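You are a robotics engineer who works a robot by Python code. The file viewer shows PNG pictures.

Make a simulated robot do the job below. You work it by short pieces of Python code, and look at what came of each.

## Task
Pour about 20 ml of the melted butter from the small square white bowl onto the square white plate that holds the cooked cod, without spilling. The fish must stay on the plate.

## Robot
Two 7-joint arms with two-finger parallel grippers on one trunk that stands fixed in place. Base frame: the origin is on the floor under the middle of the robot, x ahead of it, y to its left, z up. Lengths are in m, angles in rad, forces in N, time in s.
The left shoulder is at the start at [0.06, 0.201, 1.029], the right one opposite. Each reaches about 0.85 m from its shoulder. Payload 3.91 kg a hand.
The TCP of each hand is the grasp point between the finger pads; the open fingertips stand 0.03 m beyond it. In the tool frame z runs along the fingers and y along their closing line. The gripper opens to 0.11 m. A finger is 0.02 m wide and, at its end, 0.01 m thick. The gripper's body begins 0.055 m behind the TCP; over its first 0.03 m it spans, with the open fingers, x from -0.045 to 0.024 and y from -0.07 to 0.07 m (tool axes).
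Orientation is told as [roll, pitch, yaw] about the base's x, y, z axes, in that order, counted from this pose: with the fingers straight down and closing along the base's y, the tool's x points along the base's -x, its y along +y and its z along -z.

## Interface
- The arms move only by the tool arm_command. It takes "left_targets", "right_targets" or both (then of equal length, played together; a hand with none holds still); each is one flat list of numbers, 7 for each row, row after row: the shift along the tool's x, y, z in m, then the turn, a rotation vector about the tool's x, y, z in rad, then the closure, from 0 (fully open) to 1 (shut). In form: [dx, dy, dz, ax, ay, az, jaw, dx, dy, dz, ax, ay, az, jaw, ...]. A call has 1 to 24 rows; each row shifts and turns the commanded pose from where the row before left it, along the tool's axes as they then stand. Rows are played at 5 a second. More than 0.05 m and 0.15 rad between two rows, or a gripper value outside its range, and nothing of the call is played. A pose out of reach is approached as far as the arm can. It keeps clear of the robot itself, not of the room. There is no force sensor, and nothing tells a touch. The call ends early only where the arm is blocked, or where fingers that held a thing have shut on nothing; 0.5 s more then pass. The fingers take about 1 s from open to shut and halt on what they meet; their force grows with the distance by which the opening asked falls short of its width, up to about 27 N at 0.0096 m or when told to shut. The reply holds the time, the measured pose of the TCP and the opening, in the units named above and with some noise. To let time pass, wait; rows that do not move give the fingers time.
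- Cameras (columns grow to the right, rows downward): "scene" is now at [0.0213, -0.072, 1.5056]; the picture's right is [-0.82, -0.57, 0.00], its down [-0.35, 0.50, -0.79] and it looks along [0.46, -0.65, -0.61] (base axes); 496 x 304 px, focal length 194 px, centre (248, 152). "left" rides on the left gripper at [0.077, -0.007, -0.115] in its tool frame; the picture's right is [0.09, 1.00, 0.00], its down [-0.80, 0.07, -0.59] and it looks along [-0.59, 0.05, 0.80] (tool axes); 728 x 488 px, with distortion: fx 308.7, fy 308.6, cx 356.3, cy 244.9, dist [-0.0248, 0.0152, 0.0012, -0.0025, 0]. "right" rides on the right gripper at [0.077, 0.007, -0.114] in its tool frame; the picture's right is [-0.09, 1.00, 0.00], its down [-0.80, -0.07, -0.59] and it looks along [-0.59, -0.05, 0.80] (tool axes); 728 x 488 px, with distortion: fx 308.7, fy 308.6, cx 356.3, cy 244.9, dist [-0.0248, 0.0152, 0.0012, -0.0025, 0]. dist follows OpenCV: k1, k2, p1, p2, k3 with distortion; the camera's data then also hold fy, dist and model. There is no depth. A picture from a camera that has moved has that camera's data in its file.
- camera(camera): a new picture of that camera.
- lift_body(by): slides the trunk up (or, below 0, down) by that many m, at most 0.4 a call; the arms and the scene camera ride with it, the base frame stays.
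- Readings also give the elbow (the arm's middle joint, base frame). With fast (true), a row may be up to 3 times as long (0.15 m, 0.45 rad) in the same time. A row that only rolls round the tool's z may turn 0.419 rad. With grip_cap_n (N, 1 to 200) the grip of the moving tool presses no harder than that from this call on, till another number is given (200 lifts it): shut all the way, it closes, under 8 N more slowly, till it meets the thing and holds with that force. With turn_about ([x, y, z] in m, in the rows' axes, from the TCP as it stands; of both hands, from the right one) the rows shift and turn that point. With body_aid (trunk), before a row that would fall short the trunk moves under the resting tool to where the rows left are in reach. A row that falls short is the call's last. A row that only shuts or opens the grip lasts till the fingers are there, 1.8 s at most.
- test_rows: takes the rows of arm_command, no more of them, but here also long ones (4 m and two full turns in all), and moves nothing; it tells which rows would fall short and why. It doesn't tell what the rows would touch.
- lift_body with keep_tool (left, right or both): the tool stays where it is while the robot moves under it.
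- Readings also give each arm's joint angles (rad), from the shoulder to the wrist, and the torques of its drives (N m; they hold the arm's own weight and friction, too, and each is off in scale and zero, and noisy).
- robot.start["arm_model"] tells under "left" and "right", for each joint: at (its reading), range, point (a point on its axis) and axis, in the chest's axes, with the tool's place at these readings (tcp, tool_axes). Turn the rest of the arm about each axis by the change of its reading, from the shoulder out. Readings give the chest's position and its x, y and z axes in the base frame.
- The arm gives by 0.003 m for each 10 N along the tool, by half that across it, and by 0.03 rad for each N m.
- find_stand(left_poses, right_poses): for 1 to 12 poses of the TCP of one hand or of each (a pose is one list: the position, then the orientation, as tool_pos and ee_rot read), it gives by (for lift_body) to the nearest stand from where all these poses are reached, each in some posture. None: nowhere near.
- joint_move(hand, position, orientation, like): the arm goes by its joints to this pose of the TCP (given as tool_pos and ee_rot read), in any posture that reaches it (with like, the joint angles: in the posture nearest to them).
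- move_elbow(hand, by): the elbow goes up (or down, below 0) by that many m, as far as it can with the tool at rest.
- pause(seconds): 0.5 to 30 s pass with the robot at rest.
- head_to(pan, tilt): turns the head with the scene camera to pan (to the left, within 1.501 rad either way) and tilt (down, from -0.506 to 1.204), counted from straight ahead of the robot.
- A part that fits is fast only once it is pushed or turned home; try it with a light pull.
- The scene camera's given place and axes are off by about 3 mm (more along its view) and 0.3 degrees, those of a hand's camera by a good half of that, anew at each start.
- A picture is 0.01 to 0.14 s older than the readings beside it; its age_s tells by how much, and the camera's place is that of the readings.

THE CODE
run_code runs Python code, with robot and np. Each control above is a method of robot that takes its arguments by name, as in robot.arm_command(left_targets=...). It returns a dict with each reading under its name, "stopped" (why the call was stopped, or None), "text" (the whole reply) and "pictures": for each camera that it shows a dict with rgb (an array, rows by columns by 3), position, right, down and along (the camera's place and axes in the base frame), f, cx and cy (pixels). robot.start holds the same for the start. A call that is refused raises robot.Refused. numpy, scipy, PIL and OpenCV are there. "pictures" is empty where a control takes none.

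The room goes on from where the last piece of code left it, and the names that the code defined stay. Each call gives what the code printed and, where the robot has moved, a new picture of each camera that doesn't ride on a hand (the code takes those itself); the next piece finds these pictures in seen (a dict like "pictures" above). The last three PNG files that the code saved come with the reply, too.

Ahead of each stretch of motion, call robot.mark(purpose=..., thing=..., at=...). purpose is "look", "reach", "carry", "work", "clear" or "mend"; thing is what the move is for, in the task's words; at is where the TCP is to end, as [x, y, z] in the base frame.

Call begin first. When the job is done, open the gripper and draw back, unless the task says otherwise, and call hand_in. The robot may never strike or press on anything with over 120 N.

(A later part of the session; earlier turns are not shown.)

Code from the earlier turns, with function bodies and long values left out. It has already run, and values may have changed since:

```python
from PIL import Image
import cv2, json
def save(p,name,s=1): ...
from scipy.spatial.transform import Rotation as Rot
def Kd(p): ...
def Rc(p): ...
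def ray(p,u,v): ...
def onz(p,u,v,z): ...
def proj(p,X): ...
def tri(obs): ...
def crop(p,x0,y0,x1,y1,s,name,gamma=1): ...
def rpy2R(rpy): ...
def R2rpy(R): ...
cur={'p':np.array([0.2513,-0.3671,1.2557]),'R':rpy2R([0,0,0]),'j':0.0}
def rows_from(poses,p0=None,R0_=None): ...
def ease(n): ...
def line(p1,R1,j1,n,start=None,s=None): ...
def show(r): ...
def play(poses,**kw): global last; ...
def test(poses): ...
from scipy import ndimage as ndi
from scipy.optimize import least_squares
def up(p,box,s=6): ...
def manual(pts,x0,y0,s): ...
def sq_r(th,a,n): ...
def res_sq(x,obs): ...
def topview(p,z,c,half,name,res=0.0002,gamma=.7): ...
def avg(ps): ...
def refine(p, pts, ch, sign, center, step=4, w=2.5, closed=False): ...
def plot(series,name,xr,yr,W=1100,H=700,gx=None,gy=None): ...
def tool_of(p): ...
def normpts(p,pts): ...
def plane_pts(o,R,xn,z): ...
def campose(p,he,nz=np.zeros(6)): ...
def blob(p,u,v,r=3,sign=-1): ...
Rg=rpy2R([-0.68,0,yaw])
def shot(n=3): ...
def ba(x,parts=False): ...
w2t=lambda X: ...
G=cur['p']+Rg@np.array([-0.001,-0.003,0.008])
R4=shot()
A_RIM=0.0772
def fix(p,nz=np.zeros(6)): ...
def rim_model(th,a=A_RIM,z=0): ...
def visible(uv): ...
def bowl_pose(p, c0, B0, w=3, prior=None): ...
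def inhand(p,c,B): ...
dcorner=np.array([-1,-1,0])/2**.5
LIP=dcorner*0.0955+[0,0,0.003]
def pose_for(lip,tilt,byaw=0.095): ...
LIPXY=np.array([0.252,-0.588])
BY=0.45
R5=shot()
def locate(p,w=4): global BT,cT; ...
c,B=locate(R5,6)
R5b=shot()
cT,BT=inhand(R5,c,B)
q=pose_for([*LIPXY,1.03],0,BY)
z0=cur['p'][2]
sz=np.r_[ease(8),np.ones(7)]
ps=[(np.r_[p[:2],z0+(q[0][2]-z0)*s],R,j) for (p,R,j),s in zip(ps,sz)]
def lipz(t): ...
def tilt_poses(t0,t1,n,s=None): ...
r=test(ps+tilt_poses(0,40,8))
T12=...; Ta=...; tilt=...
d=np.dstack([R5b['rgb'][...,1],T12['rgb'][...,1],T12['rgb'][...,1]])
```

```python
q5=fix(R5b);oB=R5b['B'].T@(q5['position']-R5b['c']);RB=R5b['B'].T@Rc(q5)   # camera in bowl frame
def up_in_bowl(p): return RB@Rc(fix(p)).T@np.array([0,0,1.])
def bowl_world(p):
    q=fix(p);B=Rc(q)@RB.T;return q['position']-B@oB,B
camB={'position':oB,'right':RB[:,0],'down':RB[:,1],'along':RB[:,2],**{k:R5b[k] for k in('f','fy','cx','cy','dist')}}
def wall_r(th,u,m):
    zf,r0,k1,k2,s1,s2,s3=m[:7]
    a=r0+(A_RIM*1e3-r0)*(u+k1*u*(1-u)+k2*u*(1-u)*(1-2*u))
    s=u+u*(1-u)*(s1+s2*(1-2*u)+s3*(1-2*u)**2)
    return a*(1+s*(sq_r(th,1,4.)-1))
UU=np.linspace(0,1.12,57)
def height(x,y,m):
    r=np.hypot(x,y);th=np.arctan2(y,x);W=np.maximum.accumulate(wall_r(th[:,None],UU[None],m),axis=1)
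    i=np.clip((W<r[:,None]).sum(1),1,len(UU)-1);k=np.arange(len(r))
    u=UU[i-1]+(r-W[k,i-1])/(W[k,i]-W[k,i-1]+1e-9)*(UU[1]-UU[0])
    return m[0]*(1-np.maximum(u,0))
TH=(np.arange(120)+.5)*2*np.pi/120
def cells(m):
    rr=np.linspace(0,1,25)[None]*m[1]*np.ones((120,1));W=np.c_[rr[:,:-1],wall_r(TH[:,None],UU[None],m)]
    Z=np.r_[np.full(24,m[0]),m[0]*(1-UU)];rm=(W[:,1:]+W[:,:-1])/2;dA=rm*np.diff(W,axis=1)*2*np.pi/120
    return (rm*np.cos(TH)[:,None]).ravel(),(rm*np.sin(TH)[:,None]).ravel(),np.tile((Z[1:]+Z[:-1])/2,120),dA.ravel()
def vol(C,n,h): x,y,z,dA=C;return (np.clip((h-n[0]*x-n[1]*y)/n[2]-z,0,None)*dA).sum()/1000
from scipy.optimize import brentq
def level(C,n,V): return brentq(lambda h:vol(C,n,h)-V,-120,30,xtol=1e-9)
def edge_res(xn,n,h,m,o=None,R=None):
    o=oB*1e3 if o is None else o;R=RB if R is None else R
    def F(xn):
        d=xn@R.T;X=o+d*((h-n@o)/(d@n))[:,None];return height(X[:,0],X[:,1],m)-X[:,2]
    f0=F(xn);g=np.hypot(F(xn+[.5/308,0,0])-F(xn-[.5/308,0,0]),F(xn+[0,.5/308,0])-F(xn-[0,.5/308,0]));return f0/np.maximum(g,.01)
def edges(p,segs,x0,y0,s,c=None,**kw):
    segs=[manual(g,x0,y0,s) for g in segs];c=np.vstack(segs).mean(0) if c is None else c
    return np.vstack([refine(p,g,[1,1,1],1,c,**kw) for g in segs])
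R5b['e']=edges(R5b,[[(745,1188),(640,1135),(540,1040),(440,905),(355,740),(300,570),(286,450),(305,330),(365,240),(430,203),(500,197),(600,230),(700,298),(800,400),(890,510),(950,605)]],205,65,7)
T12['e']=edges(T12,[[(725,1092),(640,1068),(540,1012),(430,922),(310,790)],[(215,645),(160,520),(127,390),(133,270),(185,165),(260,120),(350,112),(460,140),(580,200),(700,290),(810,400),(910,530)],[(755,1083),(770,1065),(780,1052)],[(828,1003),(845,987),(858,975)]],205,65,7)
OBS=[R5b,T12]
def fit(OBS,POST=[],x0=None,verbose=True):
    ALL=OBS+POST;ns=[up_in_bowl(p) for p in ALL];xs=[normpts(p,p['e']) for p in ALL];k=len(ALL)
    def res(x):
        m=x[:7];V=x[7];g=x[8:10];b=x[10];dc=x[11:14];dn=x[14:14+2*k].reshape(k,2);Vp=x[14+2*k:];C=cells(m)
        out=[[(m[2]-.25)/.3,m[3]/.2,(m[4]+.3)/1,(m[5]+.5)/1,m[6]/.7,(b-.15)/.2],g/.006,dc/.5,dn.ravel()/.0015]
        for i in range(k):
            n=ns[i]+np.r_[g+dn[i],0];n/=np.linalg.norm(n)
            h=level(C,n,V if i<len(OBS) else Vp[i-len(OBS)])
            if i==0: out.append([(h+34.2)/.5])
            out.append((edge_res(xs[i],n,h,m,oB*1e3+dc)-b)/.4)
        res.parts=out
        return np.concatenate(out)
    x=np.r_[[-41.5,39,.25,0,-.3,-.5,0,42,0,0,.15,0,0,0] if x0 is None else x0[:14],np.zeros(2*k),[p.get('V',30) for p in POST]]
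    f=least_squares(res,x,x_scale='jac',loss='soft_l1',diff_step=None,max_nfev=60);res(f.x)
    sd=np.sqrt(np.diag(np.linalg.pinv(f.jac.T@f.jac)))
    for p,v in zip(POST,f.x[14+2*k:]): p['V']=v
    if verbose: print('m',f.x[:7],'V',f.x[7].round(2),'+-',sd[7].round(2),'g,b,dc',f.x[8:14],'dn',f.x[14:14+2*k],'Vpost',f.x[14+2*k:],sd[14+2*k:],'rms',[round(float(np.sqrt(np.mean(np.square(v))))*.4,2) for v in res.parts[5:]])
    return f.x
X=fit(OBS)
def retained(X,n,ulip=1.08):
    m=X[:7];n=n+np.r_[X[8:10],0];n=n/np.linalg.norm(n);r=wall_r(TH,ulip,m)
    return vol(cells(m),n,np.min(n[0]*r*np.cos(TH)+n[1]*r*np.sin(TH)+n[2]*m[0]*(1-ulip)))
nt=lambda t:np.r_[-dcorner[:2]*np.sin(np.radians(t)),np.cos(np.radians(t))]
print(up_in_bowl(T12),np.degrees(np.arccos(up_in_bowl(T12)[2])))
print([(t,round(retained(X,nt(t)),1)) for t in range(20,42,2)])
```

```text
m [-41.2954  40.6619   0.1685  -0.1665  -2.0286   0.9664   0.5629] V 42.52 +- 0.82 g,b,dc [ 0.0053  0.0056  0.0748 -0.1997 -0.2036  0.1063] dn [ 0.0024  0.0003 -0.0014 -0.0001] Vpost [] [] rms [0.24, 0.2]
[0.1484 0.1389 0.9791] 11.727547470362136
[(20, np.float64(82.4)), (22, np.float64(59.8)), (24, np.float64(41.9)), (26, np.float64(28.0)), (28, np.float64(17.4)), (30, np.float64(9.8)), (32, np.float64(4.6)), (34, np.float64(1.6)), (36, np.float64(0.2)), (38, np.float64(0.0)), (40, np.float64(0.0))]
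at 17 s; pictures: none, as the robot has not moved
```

```python
def tip(t1,n):
    global tilt
    ps=tilt_poses(tilt,t1,n)
    robot.mark(purpose='work',thing='pour melted butter onto the square white plate with the cod',at=[float(x) for x in ps[-1][0]])
    play(ps);tilt=t1
tip(20,8)
Ta=shot(2);T20=shot();print(np.degrees(np.arccos(up_in_bowl(T20)[2])));save(T20,'b.png',2);crop(T20,130,15,360,225,6,'a.png',.9)
c,B=bowl_world(T20);print('lip',c+B@LIP,'foot',c+B@(dcorner*0.045+[0,0,-0.046]))
```

```text
{'stopped': None, 'clock': 18.8, 'right_tool_pos': [0.2498, -0.439, 1.0398], 'right_ee_rot': [-0.426, -0.241, 0.422], 'right_finger_gap': 0.0017, 'right_joint angles': [0.49, -0.483, -0.147, 2.238, -0.476, 0.716, -0.834], 'right_joint torques': [0.05, -3.7, 2.92, -8.09, -0.07, -1.11, -0.02], 'right_elbow': [-0.0782, -0.2349, 1.3346], "right joints allow a turn about the tool's z of": [5.236, -2.793], 'chest position': [0.0011, -0.0002, 1.0284]}
cmd [ 0.2496 -0.4393  1.0378] [-0.4294 -0.2402  0.4213]
19.867074592890624
lip [ 0.2539 -0.5891  0.9944] foot [ 0.2751 -0.5286  0.9655]
at 19 s; pictures: scene, b.png, a.png
```

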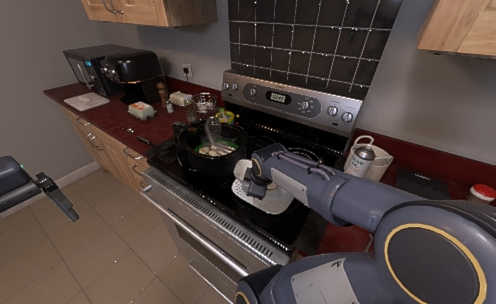

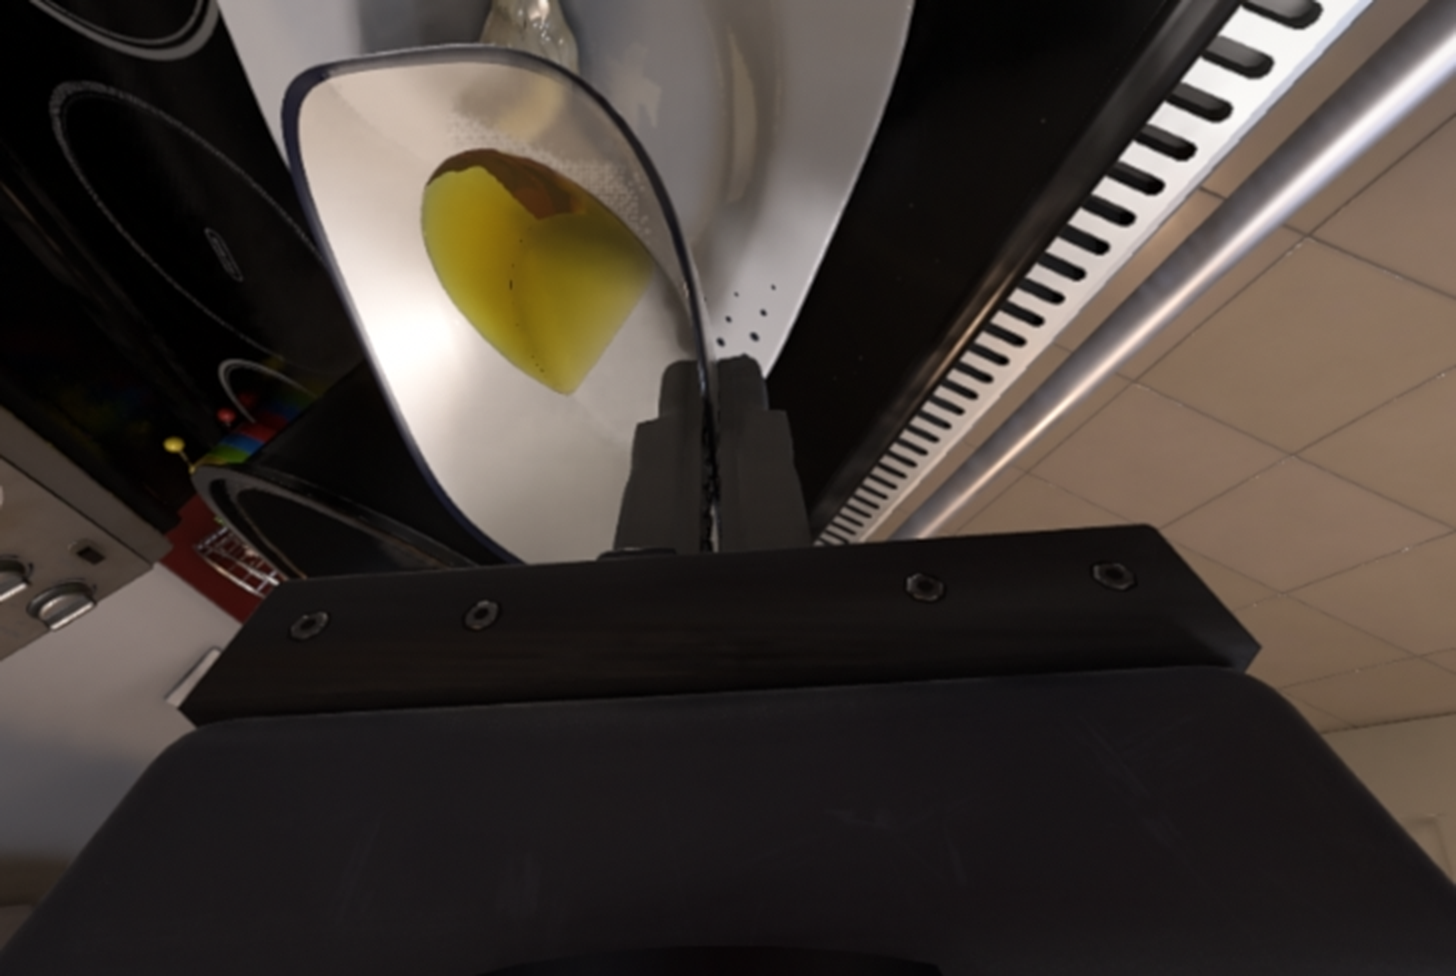

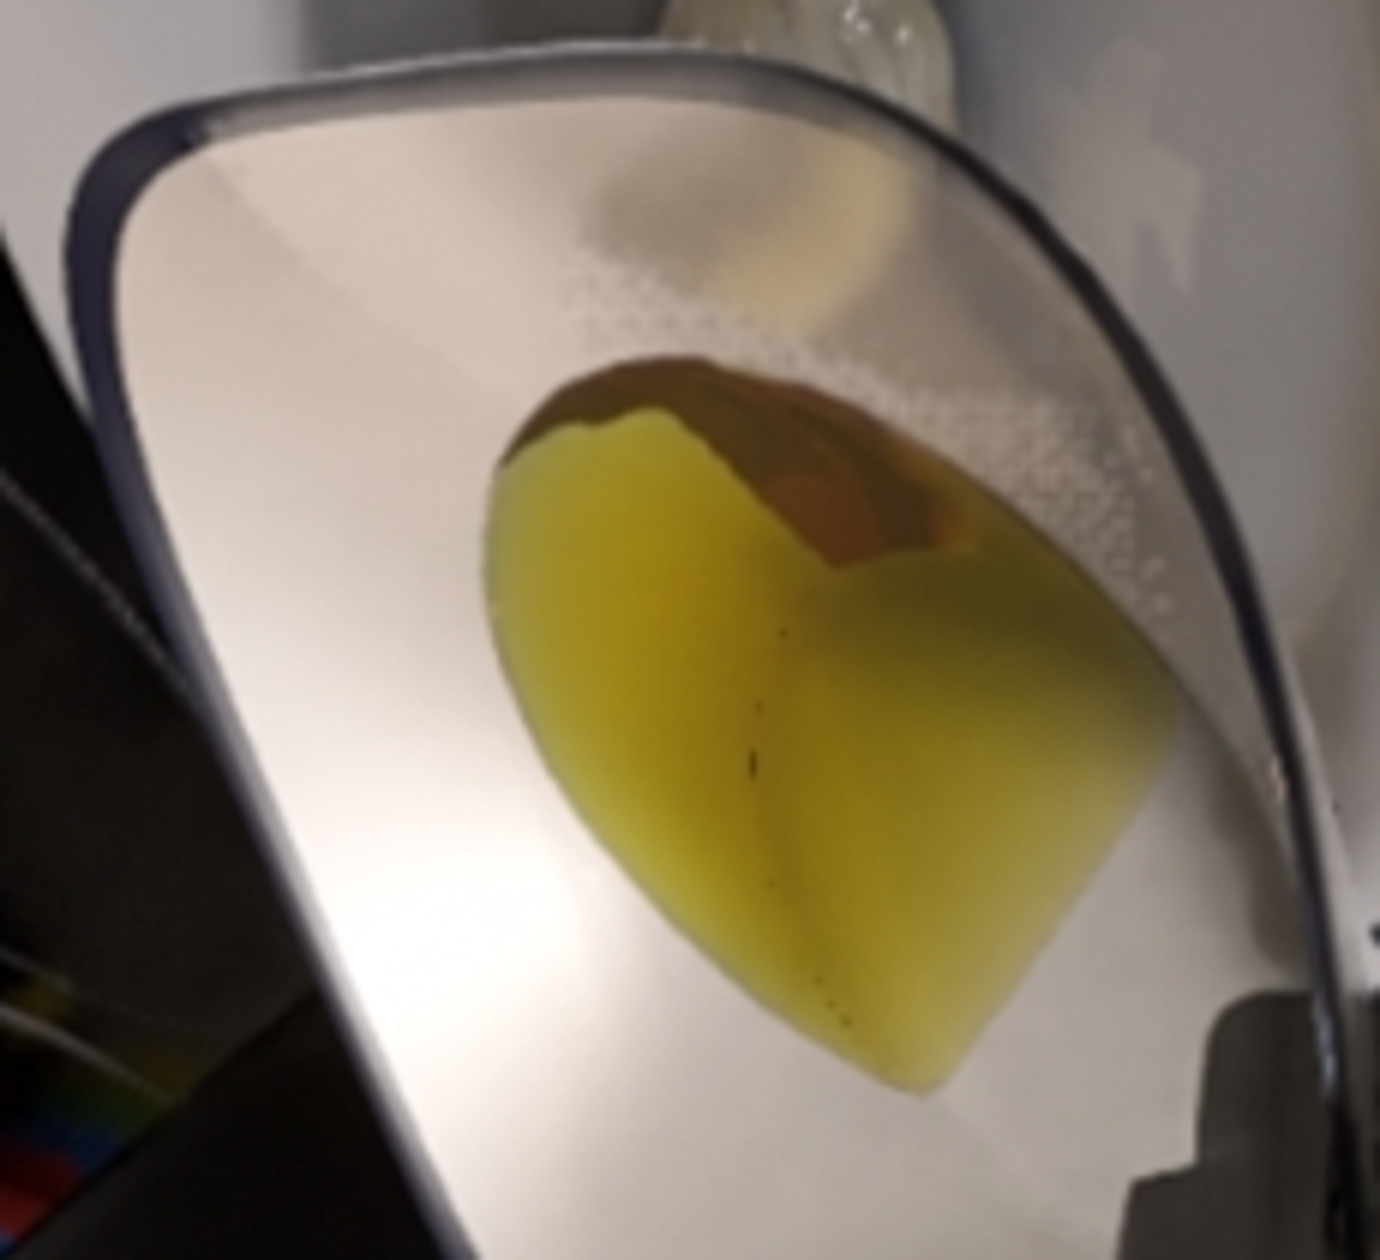

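```python
def model_outline(X,n,V):
    m=X[:7];n=n+np.r_[X[8:10],0];n=n/np.linalg.norm(n);h=level(cells(m),n,V)
    c0=dcorner[:2]*m[1]*(0.95 if n[2]<.99 else 0);out=[];fl=[]
    for a in np.radians(np.arange(0,360,5.)):
        s=np.arange(0,100,.25);x=c0[0]+s*np.cos(a);y=c0[1]+s*np.sin(a);zl=(h-n[0]*x-n[1]*y)/n[2];d=zl-height(x,y,m)
        i=np.argmax((d<0)|(zl>4));t=d[i-1]/(d[i-1]-d[i]) if d[i]<0 else 0;P_=np.c_[x,y,zl];out.append(P_[i-1]+t*(P_[i]-P_[i-1]))
    out=np.array(out);q=dict(camB);q['position']=oB+X[11:14]/1e3
    return proj(q,out/1e3),out
def overlay(p,X,V,name,box=(130,15,360,225),s=6):
    x0,y0,x1,y1=box;im=cv2.resize(p['rgb'][y0:y1,x0:x1],None,fx=s,fy=s,interpolation=cv2.INTER_CUBIC)
    T=lambda uv:tuple(int(v) for v in (uv-[x0,y0]+.5)*s)
    for uv in model_outline(X,up_in_bowl(p),V)[0]: cv2.circle(im,T(uv),2,(0,0,255),-1)
    for uv in p.get('e',[]): cv2.circle(im,T(uv),2,(255,0,0),-1)
    Image.fromarray(im).save(name)
T20['e']=edges(T20,[[(895,1090),(800,1035),(700,950),(600,845),(520,720),(483,590),(492,480),(545,400),(620,360),(690,353),(770,376),(850,402),(950,460),(1050,540),(1140,630)],[(960,1068),(1020,980),(1080,895),(1140,808)]],130,15,6)
overlay(T20,X,X[7],'a.png')
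OBS=[R5b,T12,T20];X=fit(OBS,x0=X);overlay(T20,X,X[7],'b.png')
print([(t,round(float(retained(X,nt(t))),1)) for t in range(20,42,2)])
```

```text
m [-33.0371  40.4345  -0.2298   0.1394  -1.8466   3.7804  -4.9502] V 40.41 +- 1.02 g,b,dc [ 0.0017  0.0064 -0.0176  0.4193 -0.7425  7.8378] dn [ 0.0004  0.0019 -0.0087  0.0006  0.0022 -0.0056] Vpost [] [] rms [0.34, 0.38, 0.52]
[(20, 7.1), (22, 2.8), (24, 1.4), (26, 1.4), (28, 1.6), (30, 1.8), (32, 2.0), (34, 2.1), (36, 2.3), (38, 2.6), (40, 2.8)]
at 19 s; pictures: a.png, b.png
```

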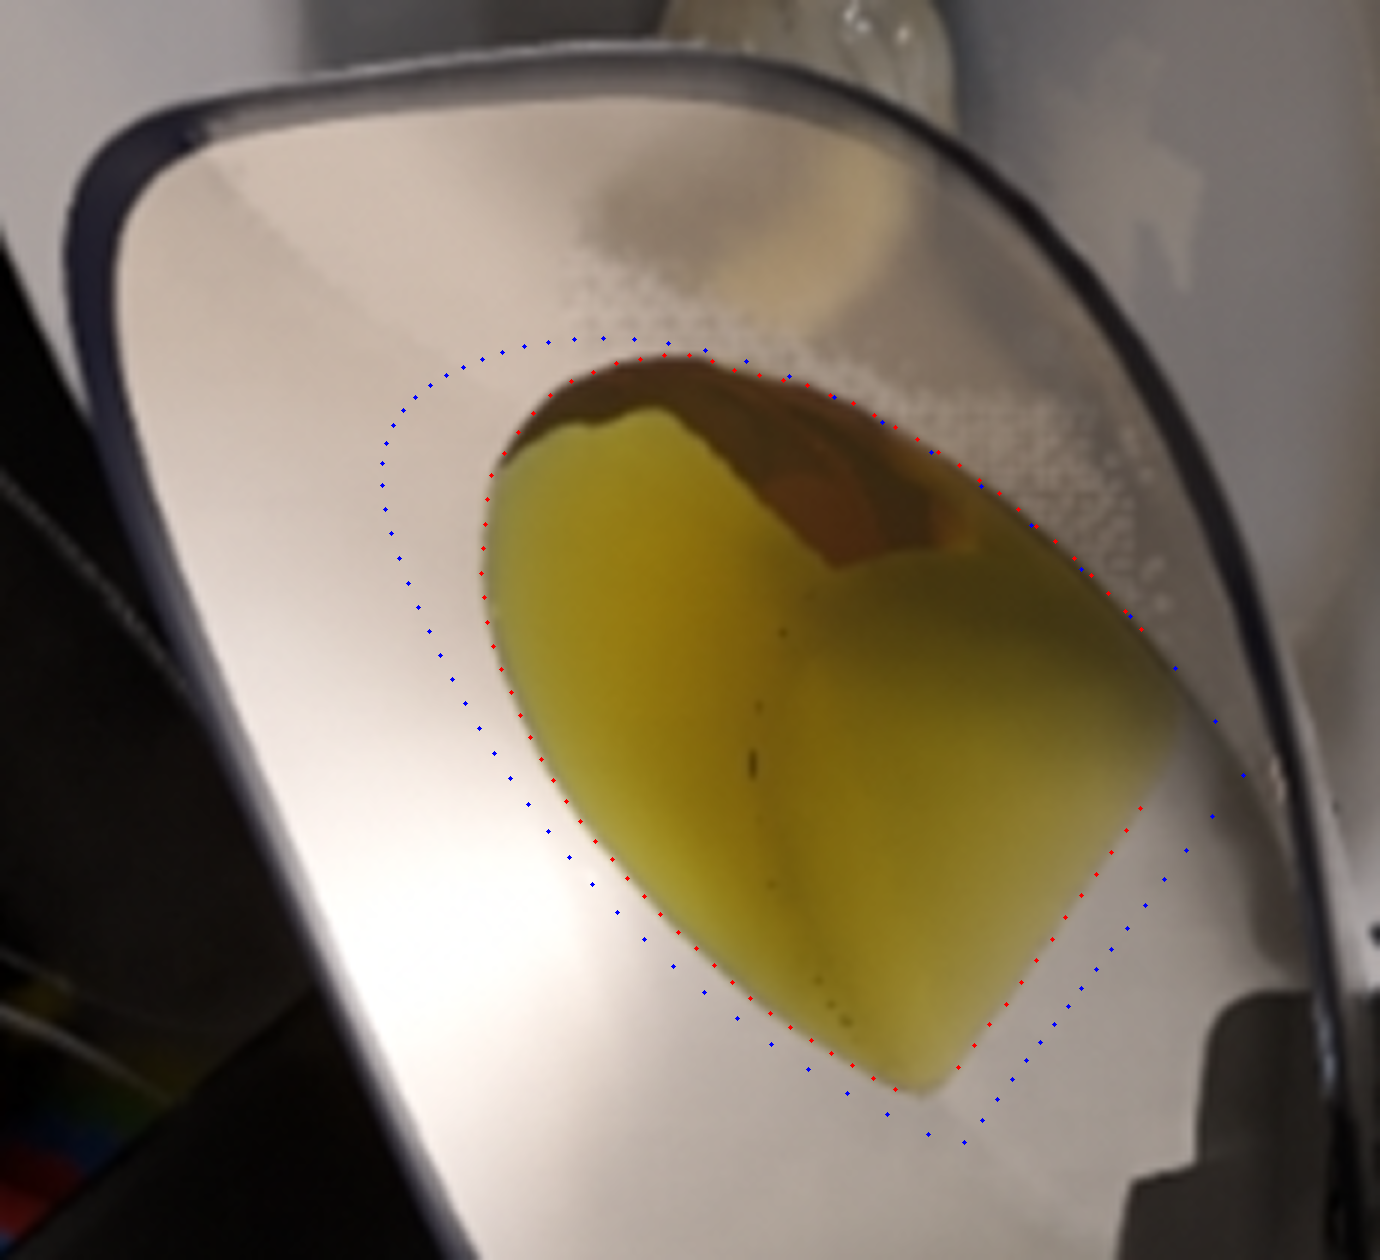

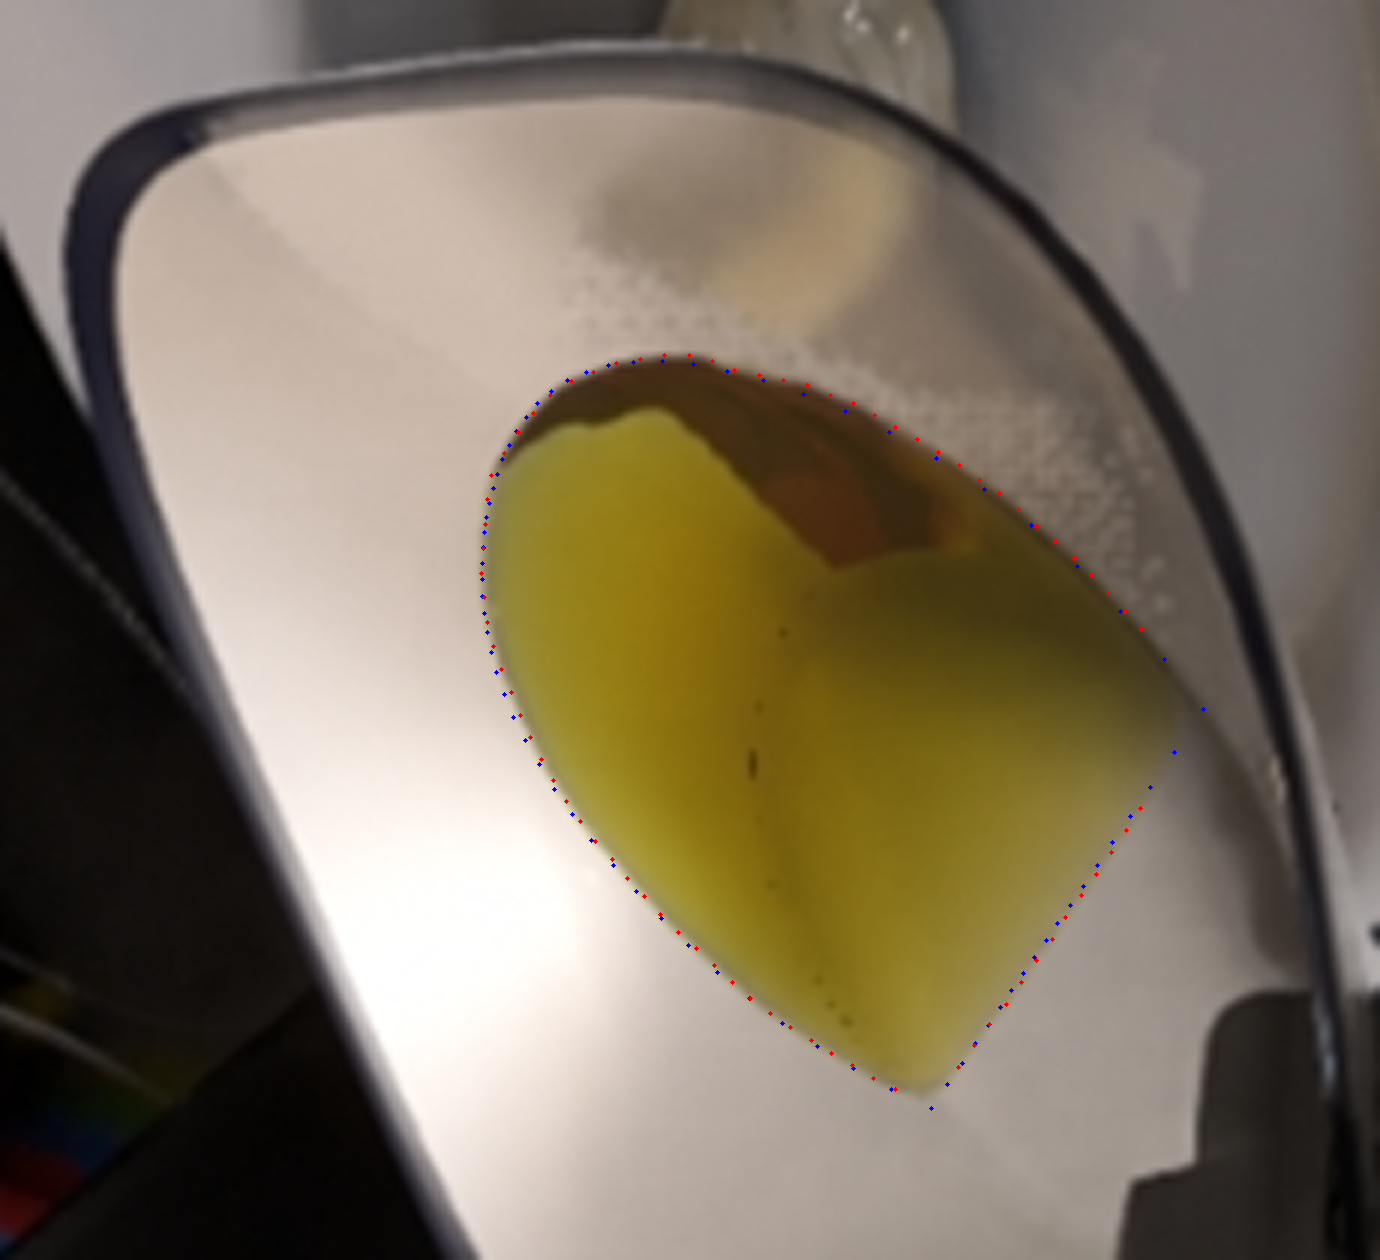

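```python
R5b['men']=1;T12['men']=1
def fit(OBS,POST=[],x0=None,verbose=True):
    ALL=OBS+POST;ns=[up_in_bowl(p) for p in ALL];xs=[normpts(p,p['e']) for p in ALL];k=len(ALL)
    def res(x):
        m=x[:7];V=x[7];g=x[8:10];b=x[10];dc=x[11:14];men=x[14];dn=x[15:15+2*k].reshape(k,2);Vp=x[15+2*k:];C=cells(m)
        out=[[(m[2]-.25)/.3,m[3]/.2,(m[4]+.3)/1,(m[5]+.5)/1,m[6]/.7,(b-.15)/.2],g/.006,dc/.5,dn.ravel()/.0015]
        for i in range(k):
            n=ns[i]+np.r_[g+dn[i],0];n/=np.linalg.norm(n)
            h=level(C,n,V if i<len(OBS) else Vp[i-len(OBS)])+men*ALL[i].get('men',0)
            if i==0: out.append([(h+34.2)/.5])
            r=(edge_res(xs[i],n,h,m,oB*1e3+dc)-b)/.4
            out.append(np.sign(r)*np.sqrt(2*(np.sqrt(1+r*r)-1)))
        res.parts=out
        return np.concatenate(out)
    x=np.r_[[-41.5,39,.25,0,-.3,-.5,0,36,0,0,.15,0,0,0,1.] if x0 is None else x0[:15],np.zeros(2*k),[p.get('V',30) for p in POST]]
    f=least_squares(res,x,x_scale='jac',max_nfev=60);res(f.x)
    sd=np.sqrt(np.diag(np.linalg.pinv(f.jac.T@f.jac)))
    for p,v in zip(POST,f.x[15+2*k:]): p['V']=v
    if verbose: print('m',f.x[:7],'V',f.x[7].round(2),'+-',sd[7].round(2),'g,b,dc,men',f.x[8:15],'dn',f.x[15:15+2*k],'Vpost',f.x[15+2*k:],sd[15+2*k:],'rms',[round(float(np.sqrt(np.mean(np.square(v))))*.4,2) for v in res.parts[5:]])
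    return f.x
X=fit(OBS);overlay(T20,X,X[7],'b.png')
print([(t,round(float(retained(X,nt(t))),1)) for t in range(20,42,2)])
for u in np.linspace(0,1,11): print(round(X[0]*(1-u),1),wall_r(np.array([0,np.pi/4]),u,X))
Tb=shot(2);crop(Tb,130,15,360,225,4,'c.png',.9);crop(Ta,130,15,360,225,4,'a.png',.9)
```

```text
m [-41.3748  40.5624   0.2413  -0.247   -2.3166   2.8341  -1.5053] V 30.31 +- 0.51 g,b,dc,men [0.0005 0.0034 0.0565 0.1014 0.0565 0.0652 1.755 ] dn [ 0.0018  0.0009 -0.0038  0.0024  0.002  -0.0031] Vpost [] [] rms [0.27, 0.28, 0.42]
[(20, 66.7), (22, 45.5), (24, 29.6), (26, 17.9), (28, 9.7), (30, 4.4), (32, 1.4), (34, 0.3), (36, 0.3), (38, 0.3), (40, 0.3)]
-41.4 [40.5624 40.5624]
-37.2 [44.3702 44.4446]
-33.1 [48.4356 48.5705]
-29.0 [52.65 52.66]
-24.8 [56.9047 56.5344]
-20.7 [61.0912 60.1764]
-16.5 [65.1009 63.7896]
-12.4 [68.8252 67.847 ]
-8.3 [72.1556 73.1191]
-4.1 [74.9833 80.669 ]
-0.0 [77.2    91.8068]
at 19 s; pictures: b.png, c.png, a.png
```

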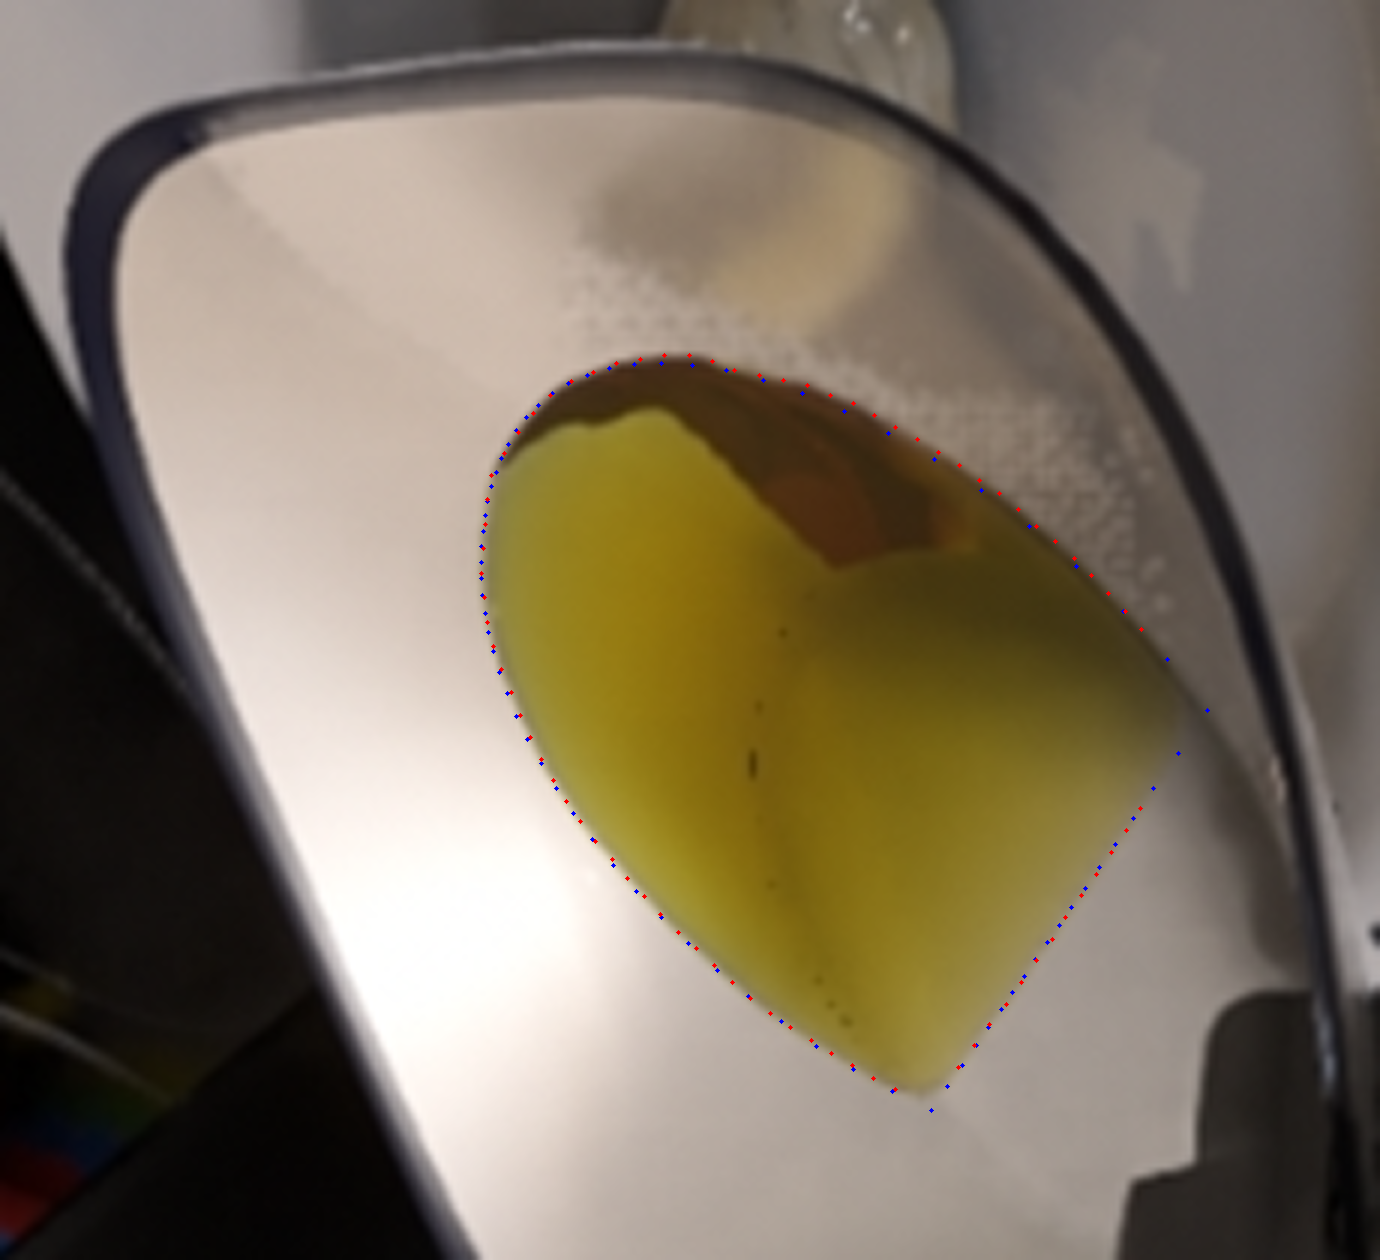

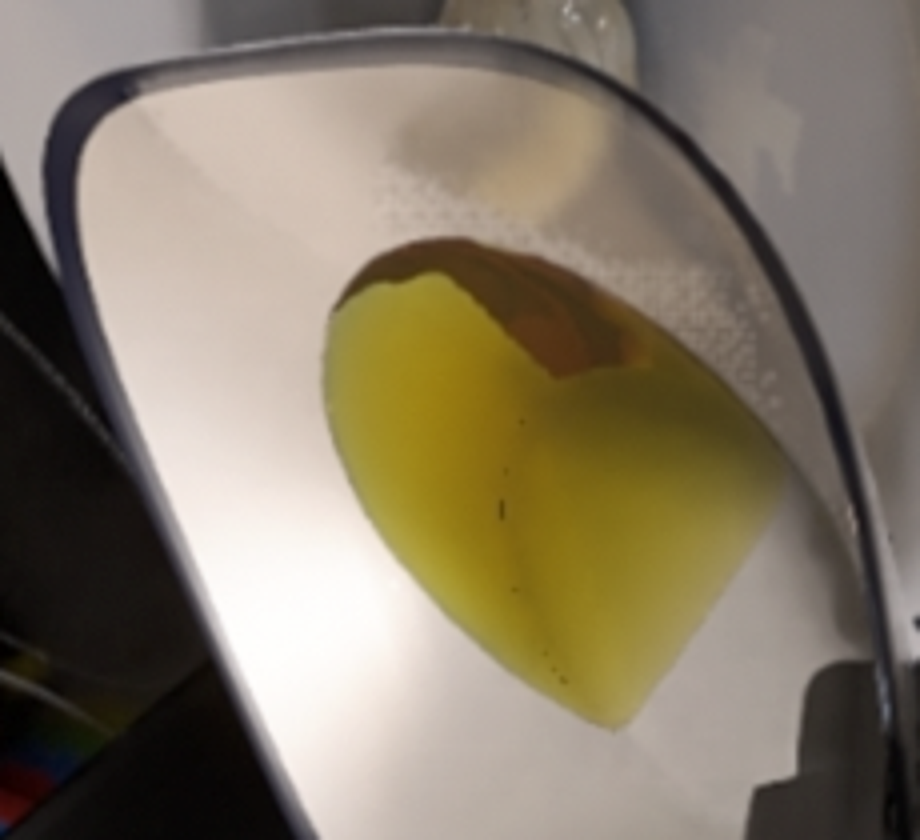

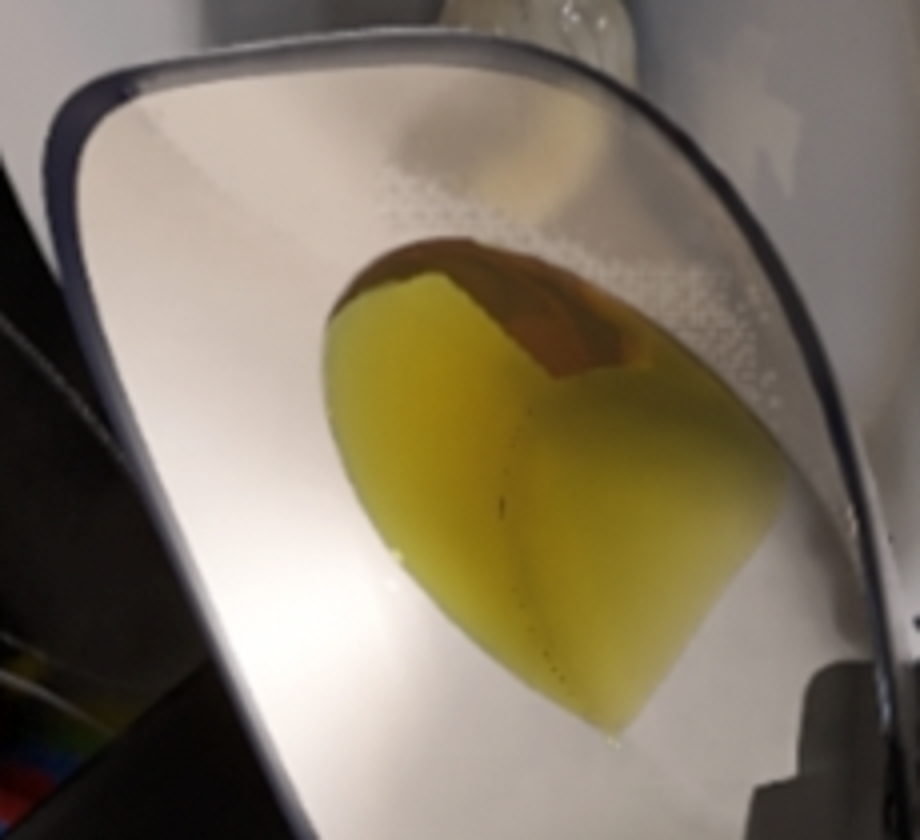

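```python
wall_r_sq=wall_r
def wall_r_round(th,u,m):
    zf,r0,k1,k2=m[:4]
    return (r0+(A_RIM*1e3-r0)*(u+k1*u*(1-u)+k2*u*(1-u)*(1-2*u)))*np.ones_like(th)
wall_r=wall_r_round;Xr=fit(OBS);print([(t,round(float(retained(Xr,nt(t))),1)) for t in range(24,48,2)])
wall_r=wall_r_sq
tip(24,5)
Ta=shot(1);T24=shot(2);print(np.degrees(np.arccos(up_in_bowl(T24)[2])));save(T24,'b.png',2)
wall_r=wall_r_round;overlay(T24,Xr,Xr[7],'a.png')
```

```text
m [-41.517   39.8444   0.2534  -0.0273  -0.3     -0.5     -0.    ] V 29.98 +- 0.5 g,b,dc,men [-0.0009  0.0021  0.1219 -0.0204  0.1976  0.016   1.6988] dn [ 0.0028  0.0012 -0.0042  0.0026  0.0014 -0.0036] Vpost [] [] rms [0.31, 0.33, 0.48]
[(24, 108.4), (26, 89.5), (28, 73.5), (30, 59.9), (32, 48.4), (34, 38.6), (36, 30.3), (38, 23.3), (40, 17.3), (42, 12.3), (44, 8.2), (46, 5.0)]
{'stopped': None, 'clock': 20.5, 'right_tool_pos': [0.2501, -0.4418, 1.0434], 'right_ee_rot': [-0.376, -0.286, 0.411], 'right_finger_gap': 0.0017, 'right_joint angles': [0.44, -0.483, -0.222, 2.199, -0.401, 0.754, -0.904], 'right_joint torques': [0.21, -3.35, 3.12, -8.06, 0.01, -1.09, -0.02], 'right_elbow': [-0.0817, -0.2417, 1.3337], "right joints allow a turn about the tool's z of": [5.236, -2.793], 'chest position': [0.0011, -0.0002, 1.0284]}
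cmd [ 0.2485 -0.4425  1.0419] [-0.3765 -0.2878  0.4075]
23.73799383272243
at 21 s; pictures: scene, b.png, a.png
```

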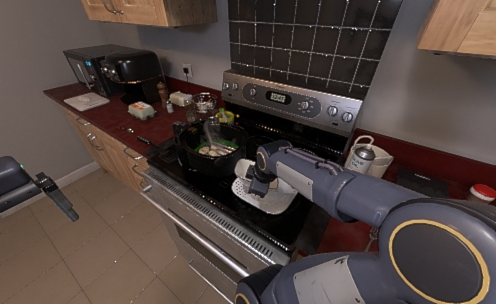

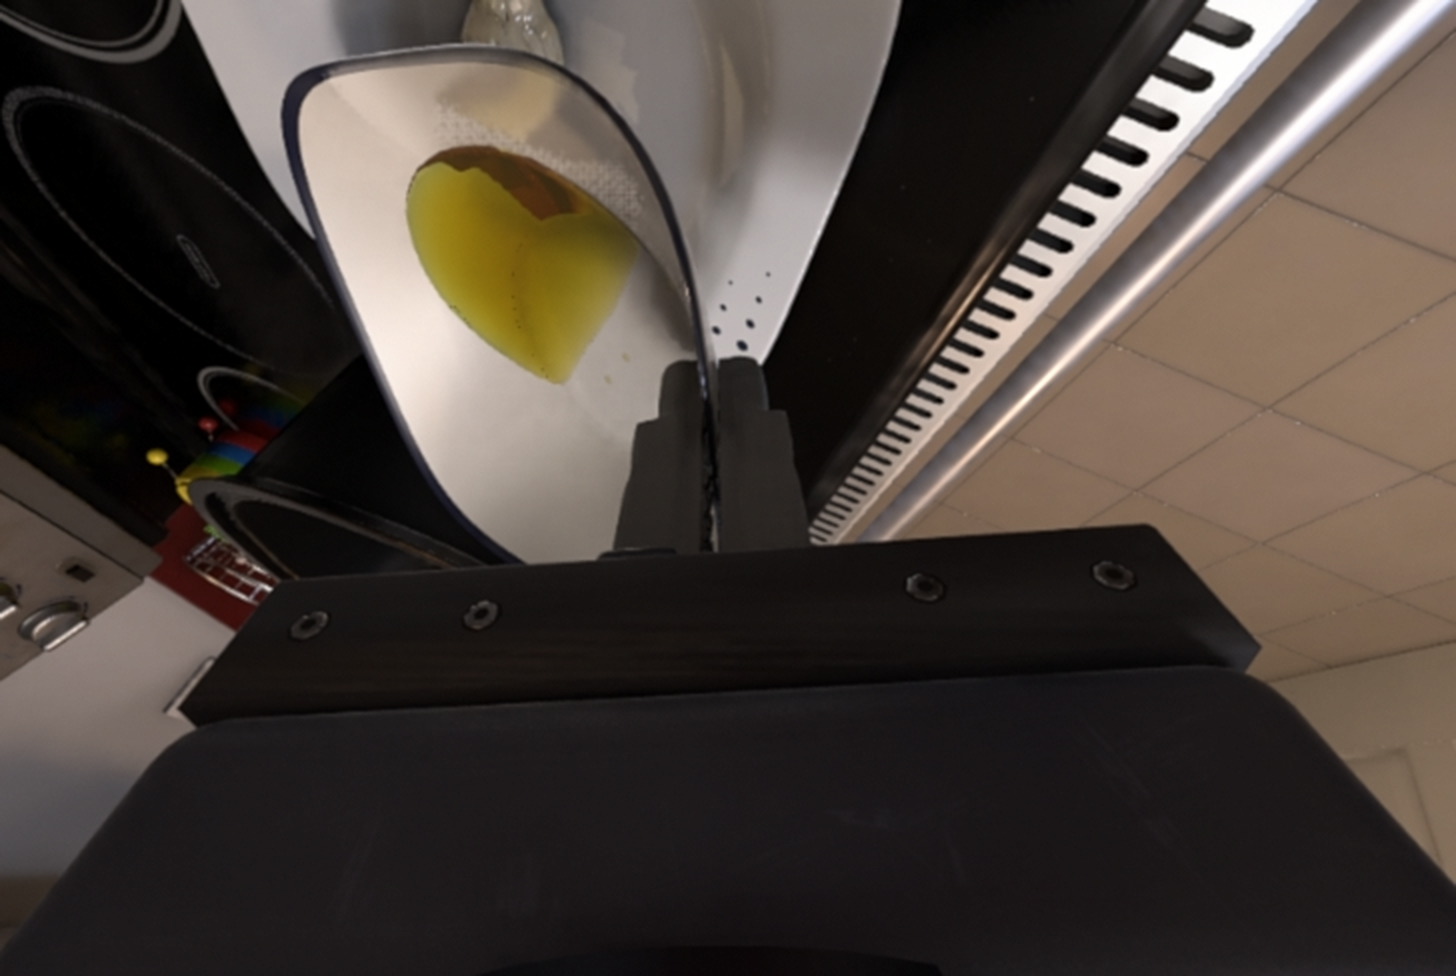

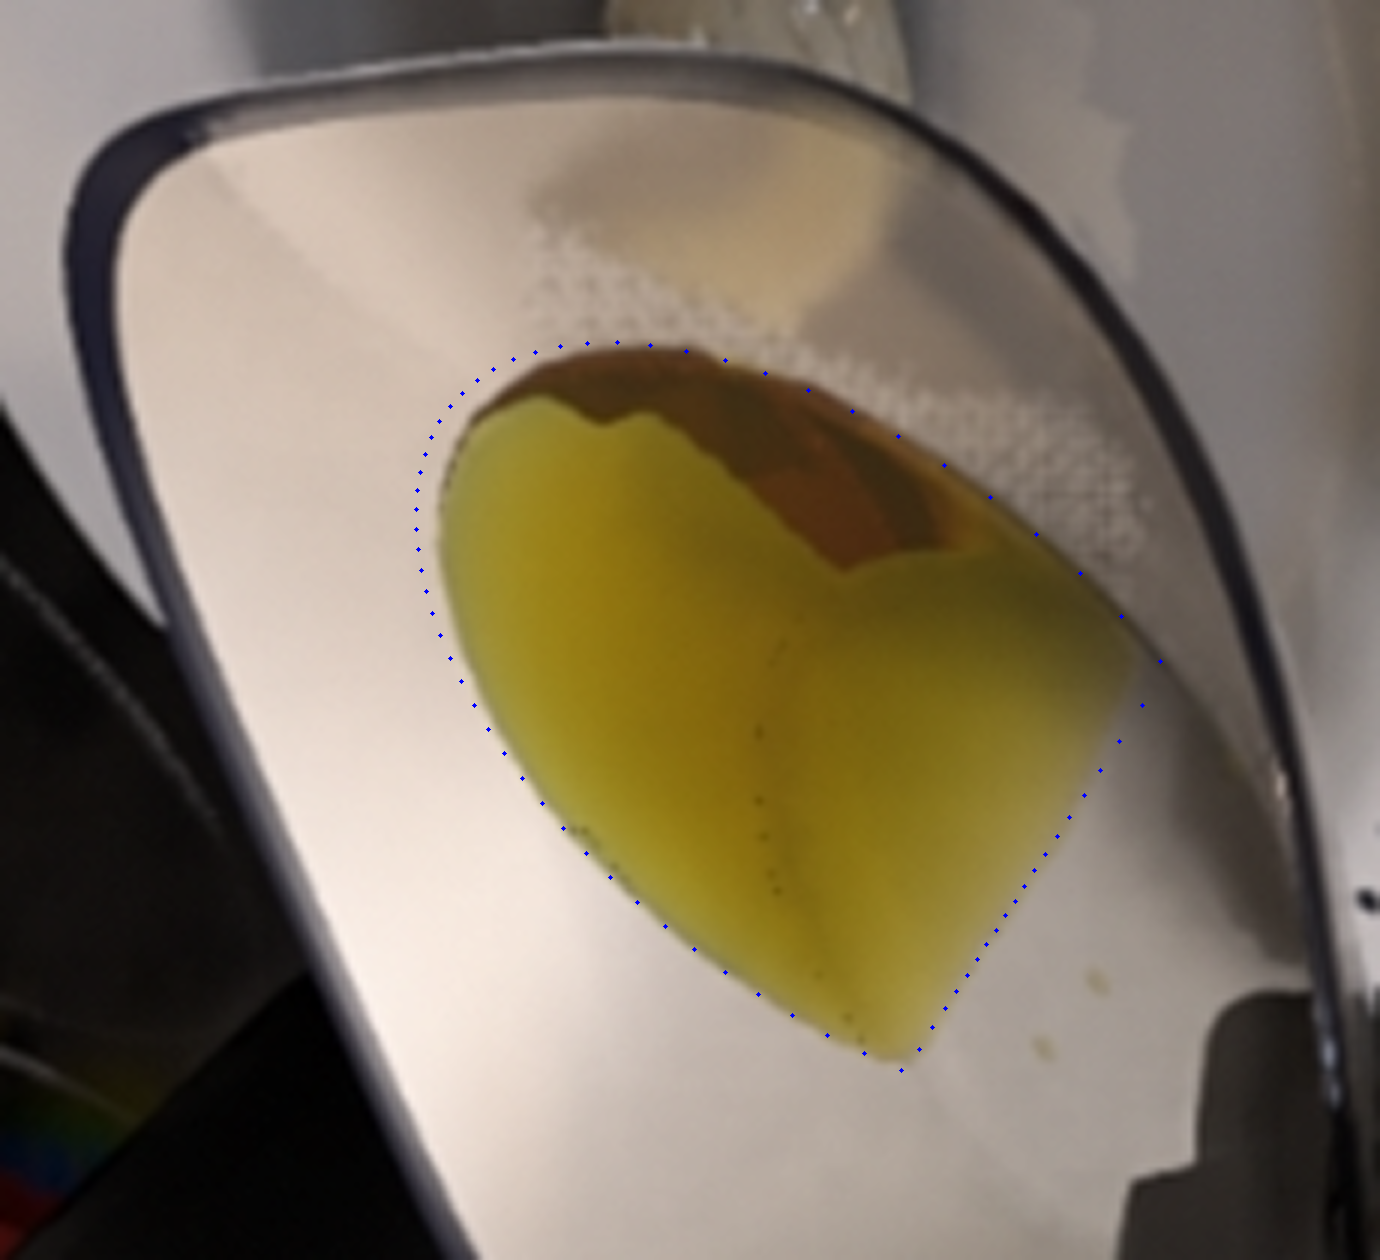

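```python
r=robot.camera(camera='right');print({k:v for k,v in r.items() if k!='pictures'})
T24b=shot(3);overlay(T24b,Xr,Xr[7],'a.png')
def auto_edges(p,box=(135,25,345,225),thr=0.12):
    a=ndi.gaussian_filter(p['rgb'].astype(float),(.7,.7,0));sat=(a[...,0]-a[...,2])/(a[...,0]+1)
    m=np.zeros(sat.shape,bool);x0,y0,x1,y1=box;m[y0:y1,x0:x1]=sat[y0:y1,x0:x1]>.42
    return m,sat
m,sat=auto_edges(T24b)
crop({'rgb':np.dstack([np.clip(sat*255,0,255).astype(np.uint8)]*3)},130,15,360,225,6,'b.png')
for p in (T20,T24b):
    uv,o_=model_outline(Xr,up_in_bowl(p),Xr[7]);s=o_[:,:2]@dcorner[:2];print(s.min(),s.max(),o_[np.argmax(s)])
```

```text
{'stopped': None, 'text': 'taken', 'taken': ''}
-1.8277274142062143 63.42048966882758 [-44.8451 -44.8451 -17.9329]
3.6234150027772656 67.05004680557062 [-47.4115 -47.4115 -13.6901]
at 21 s; pictures: a.png, b.png
```

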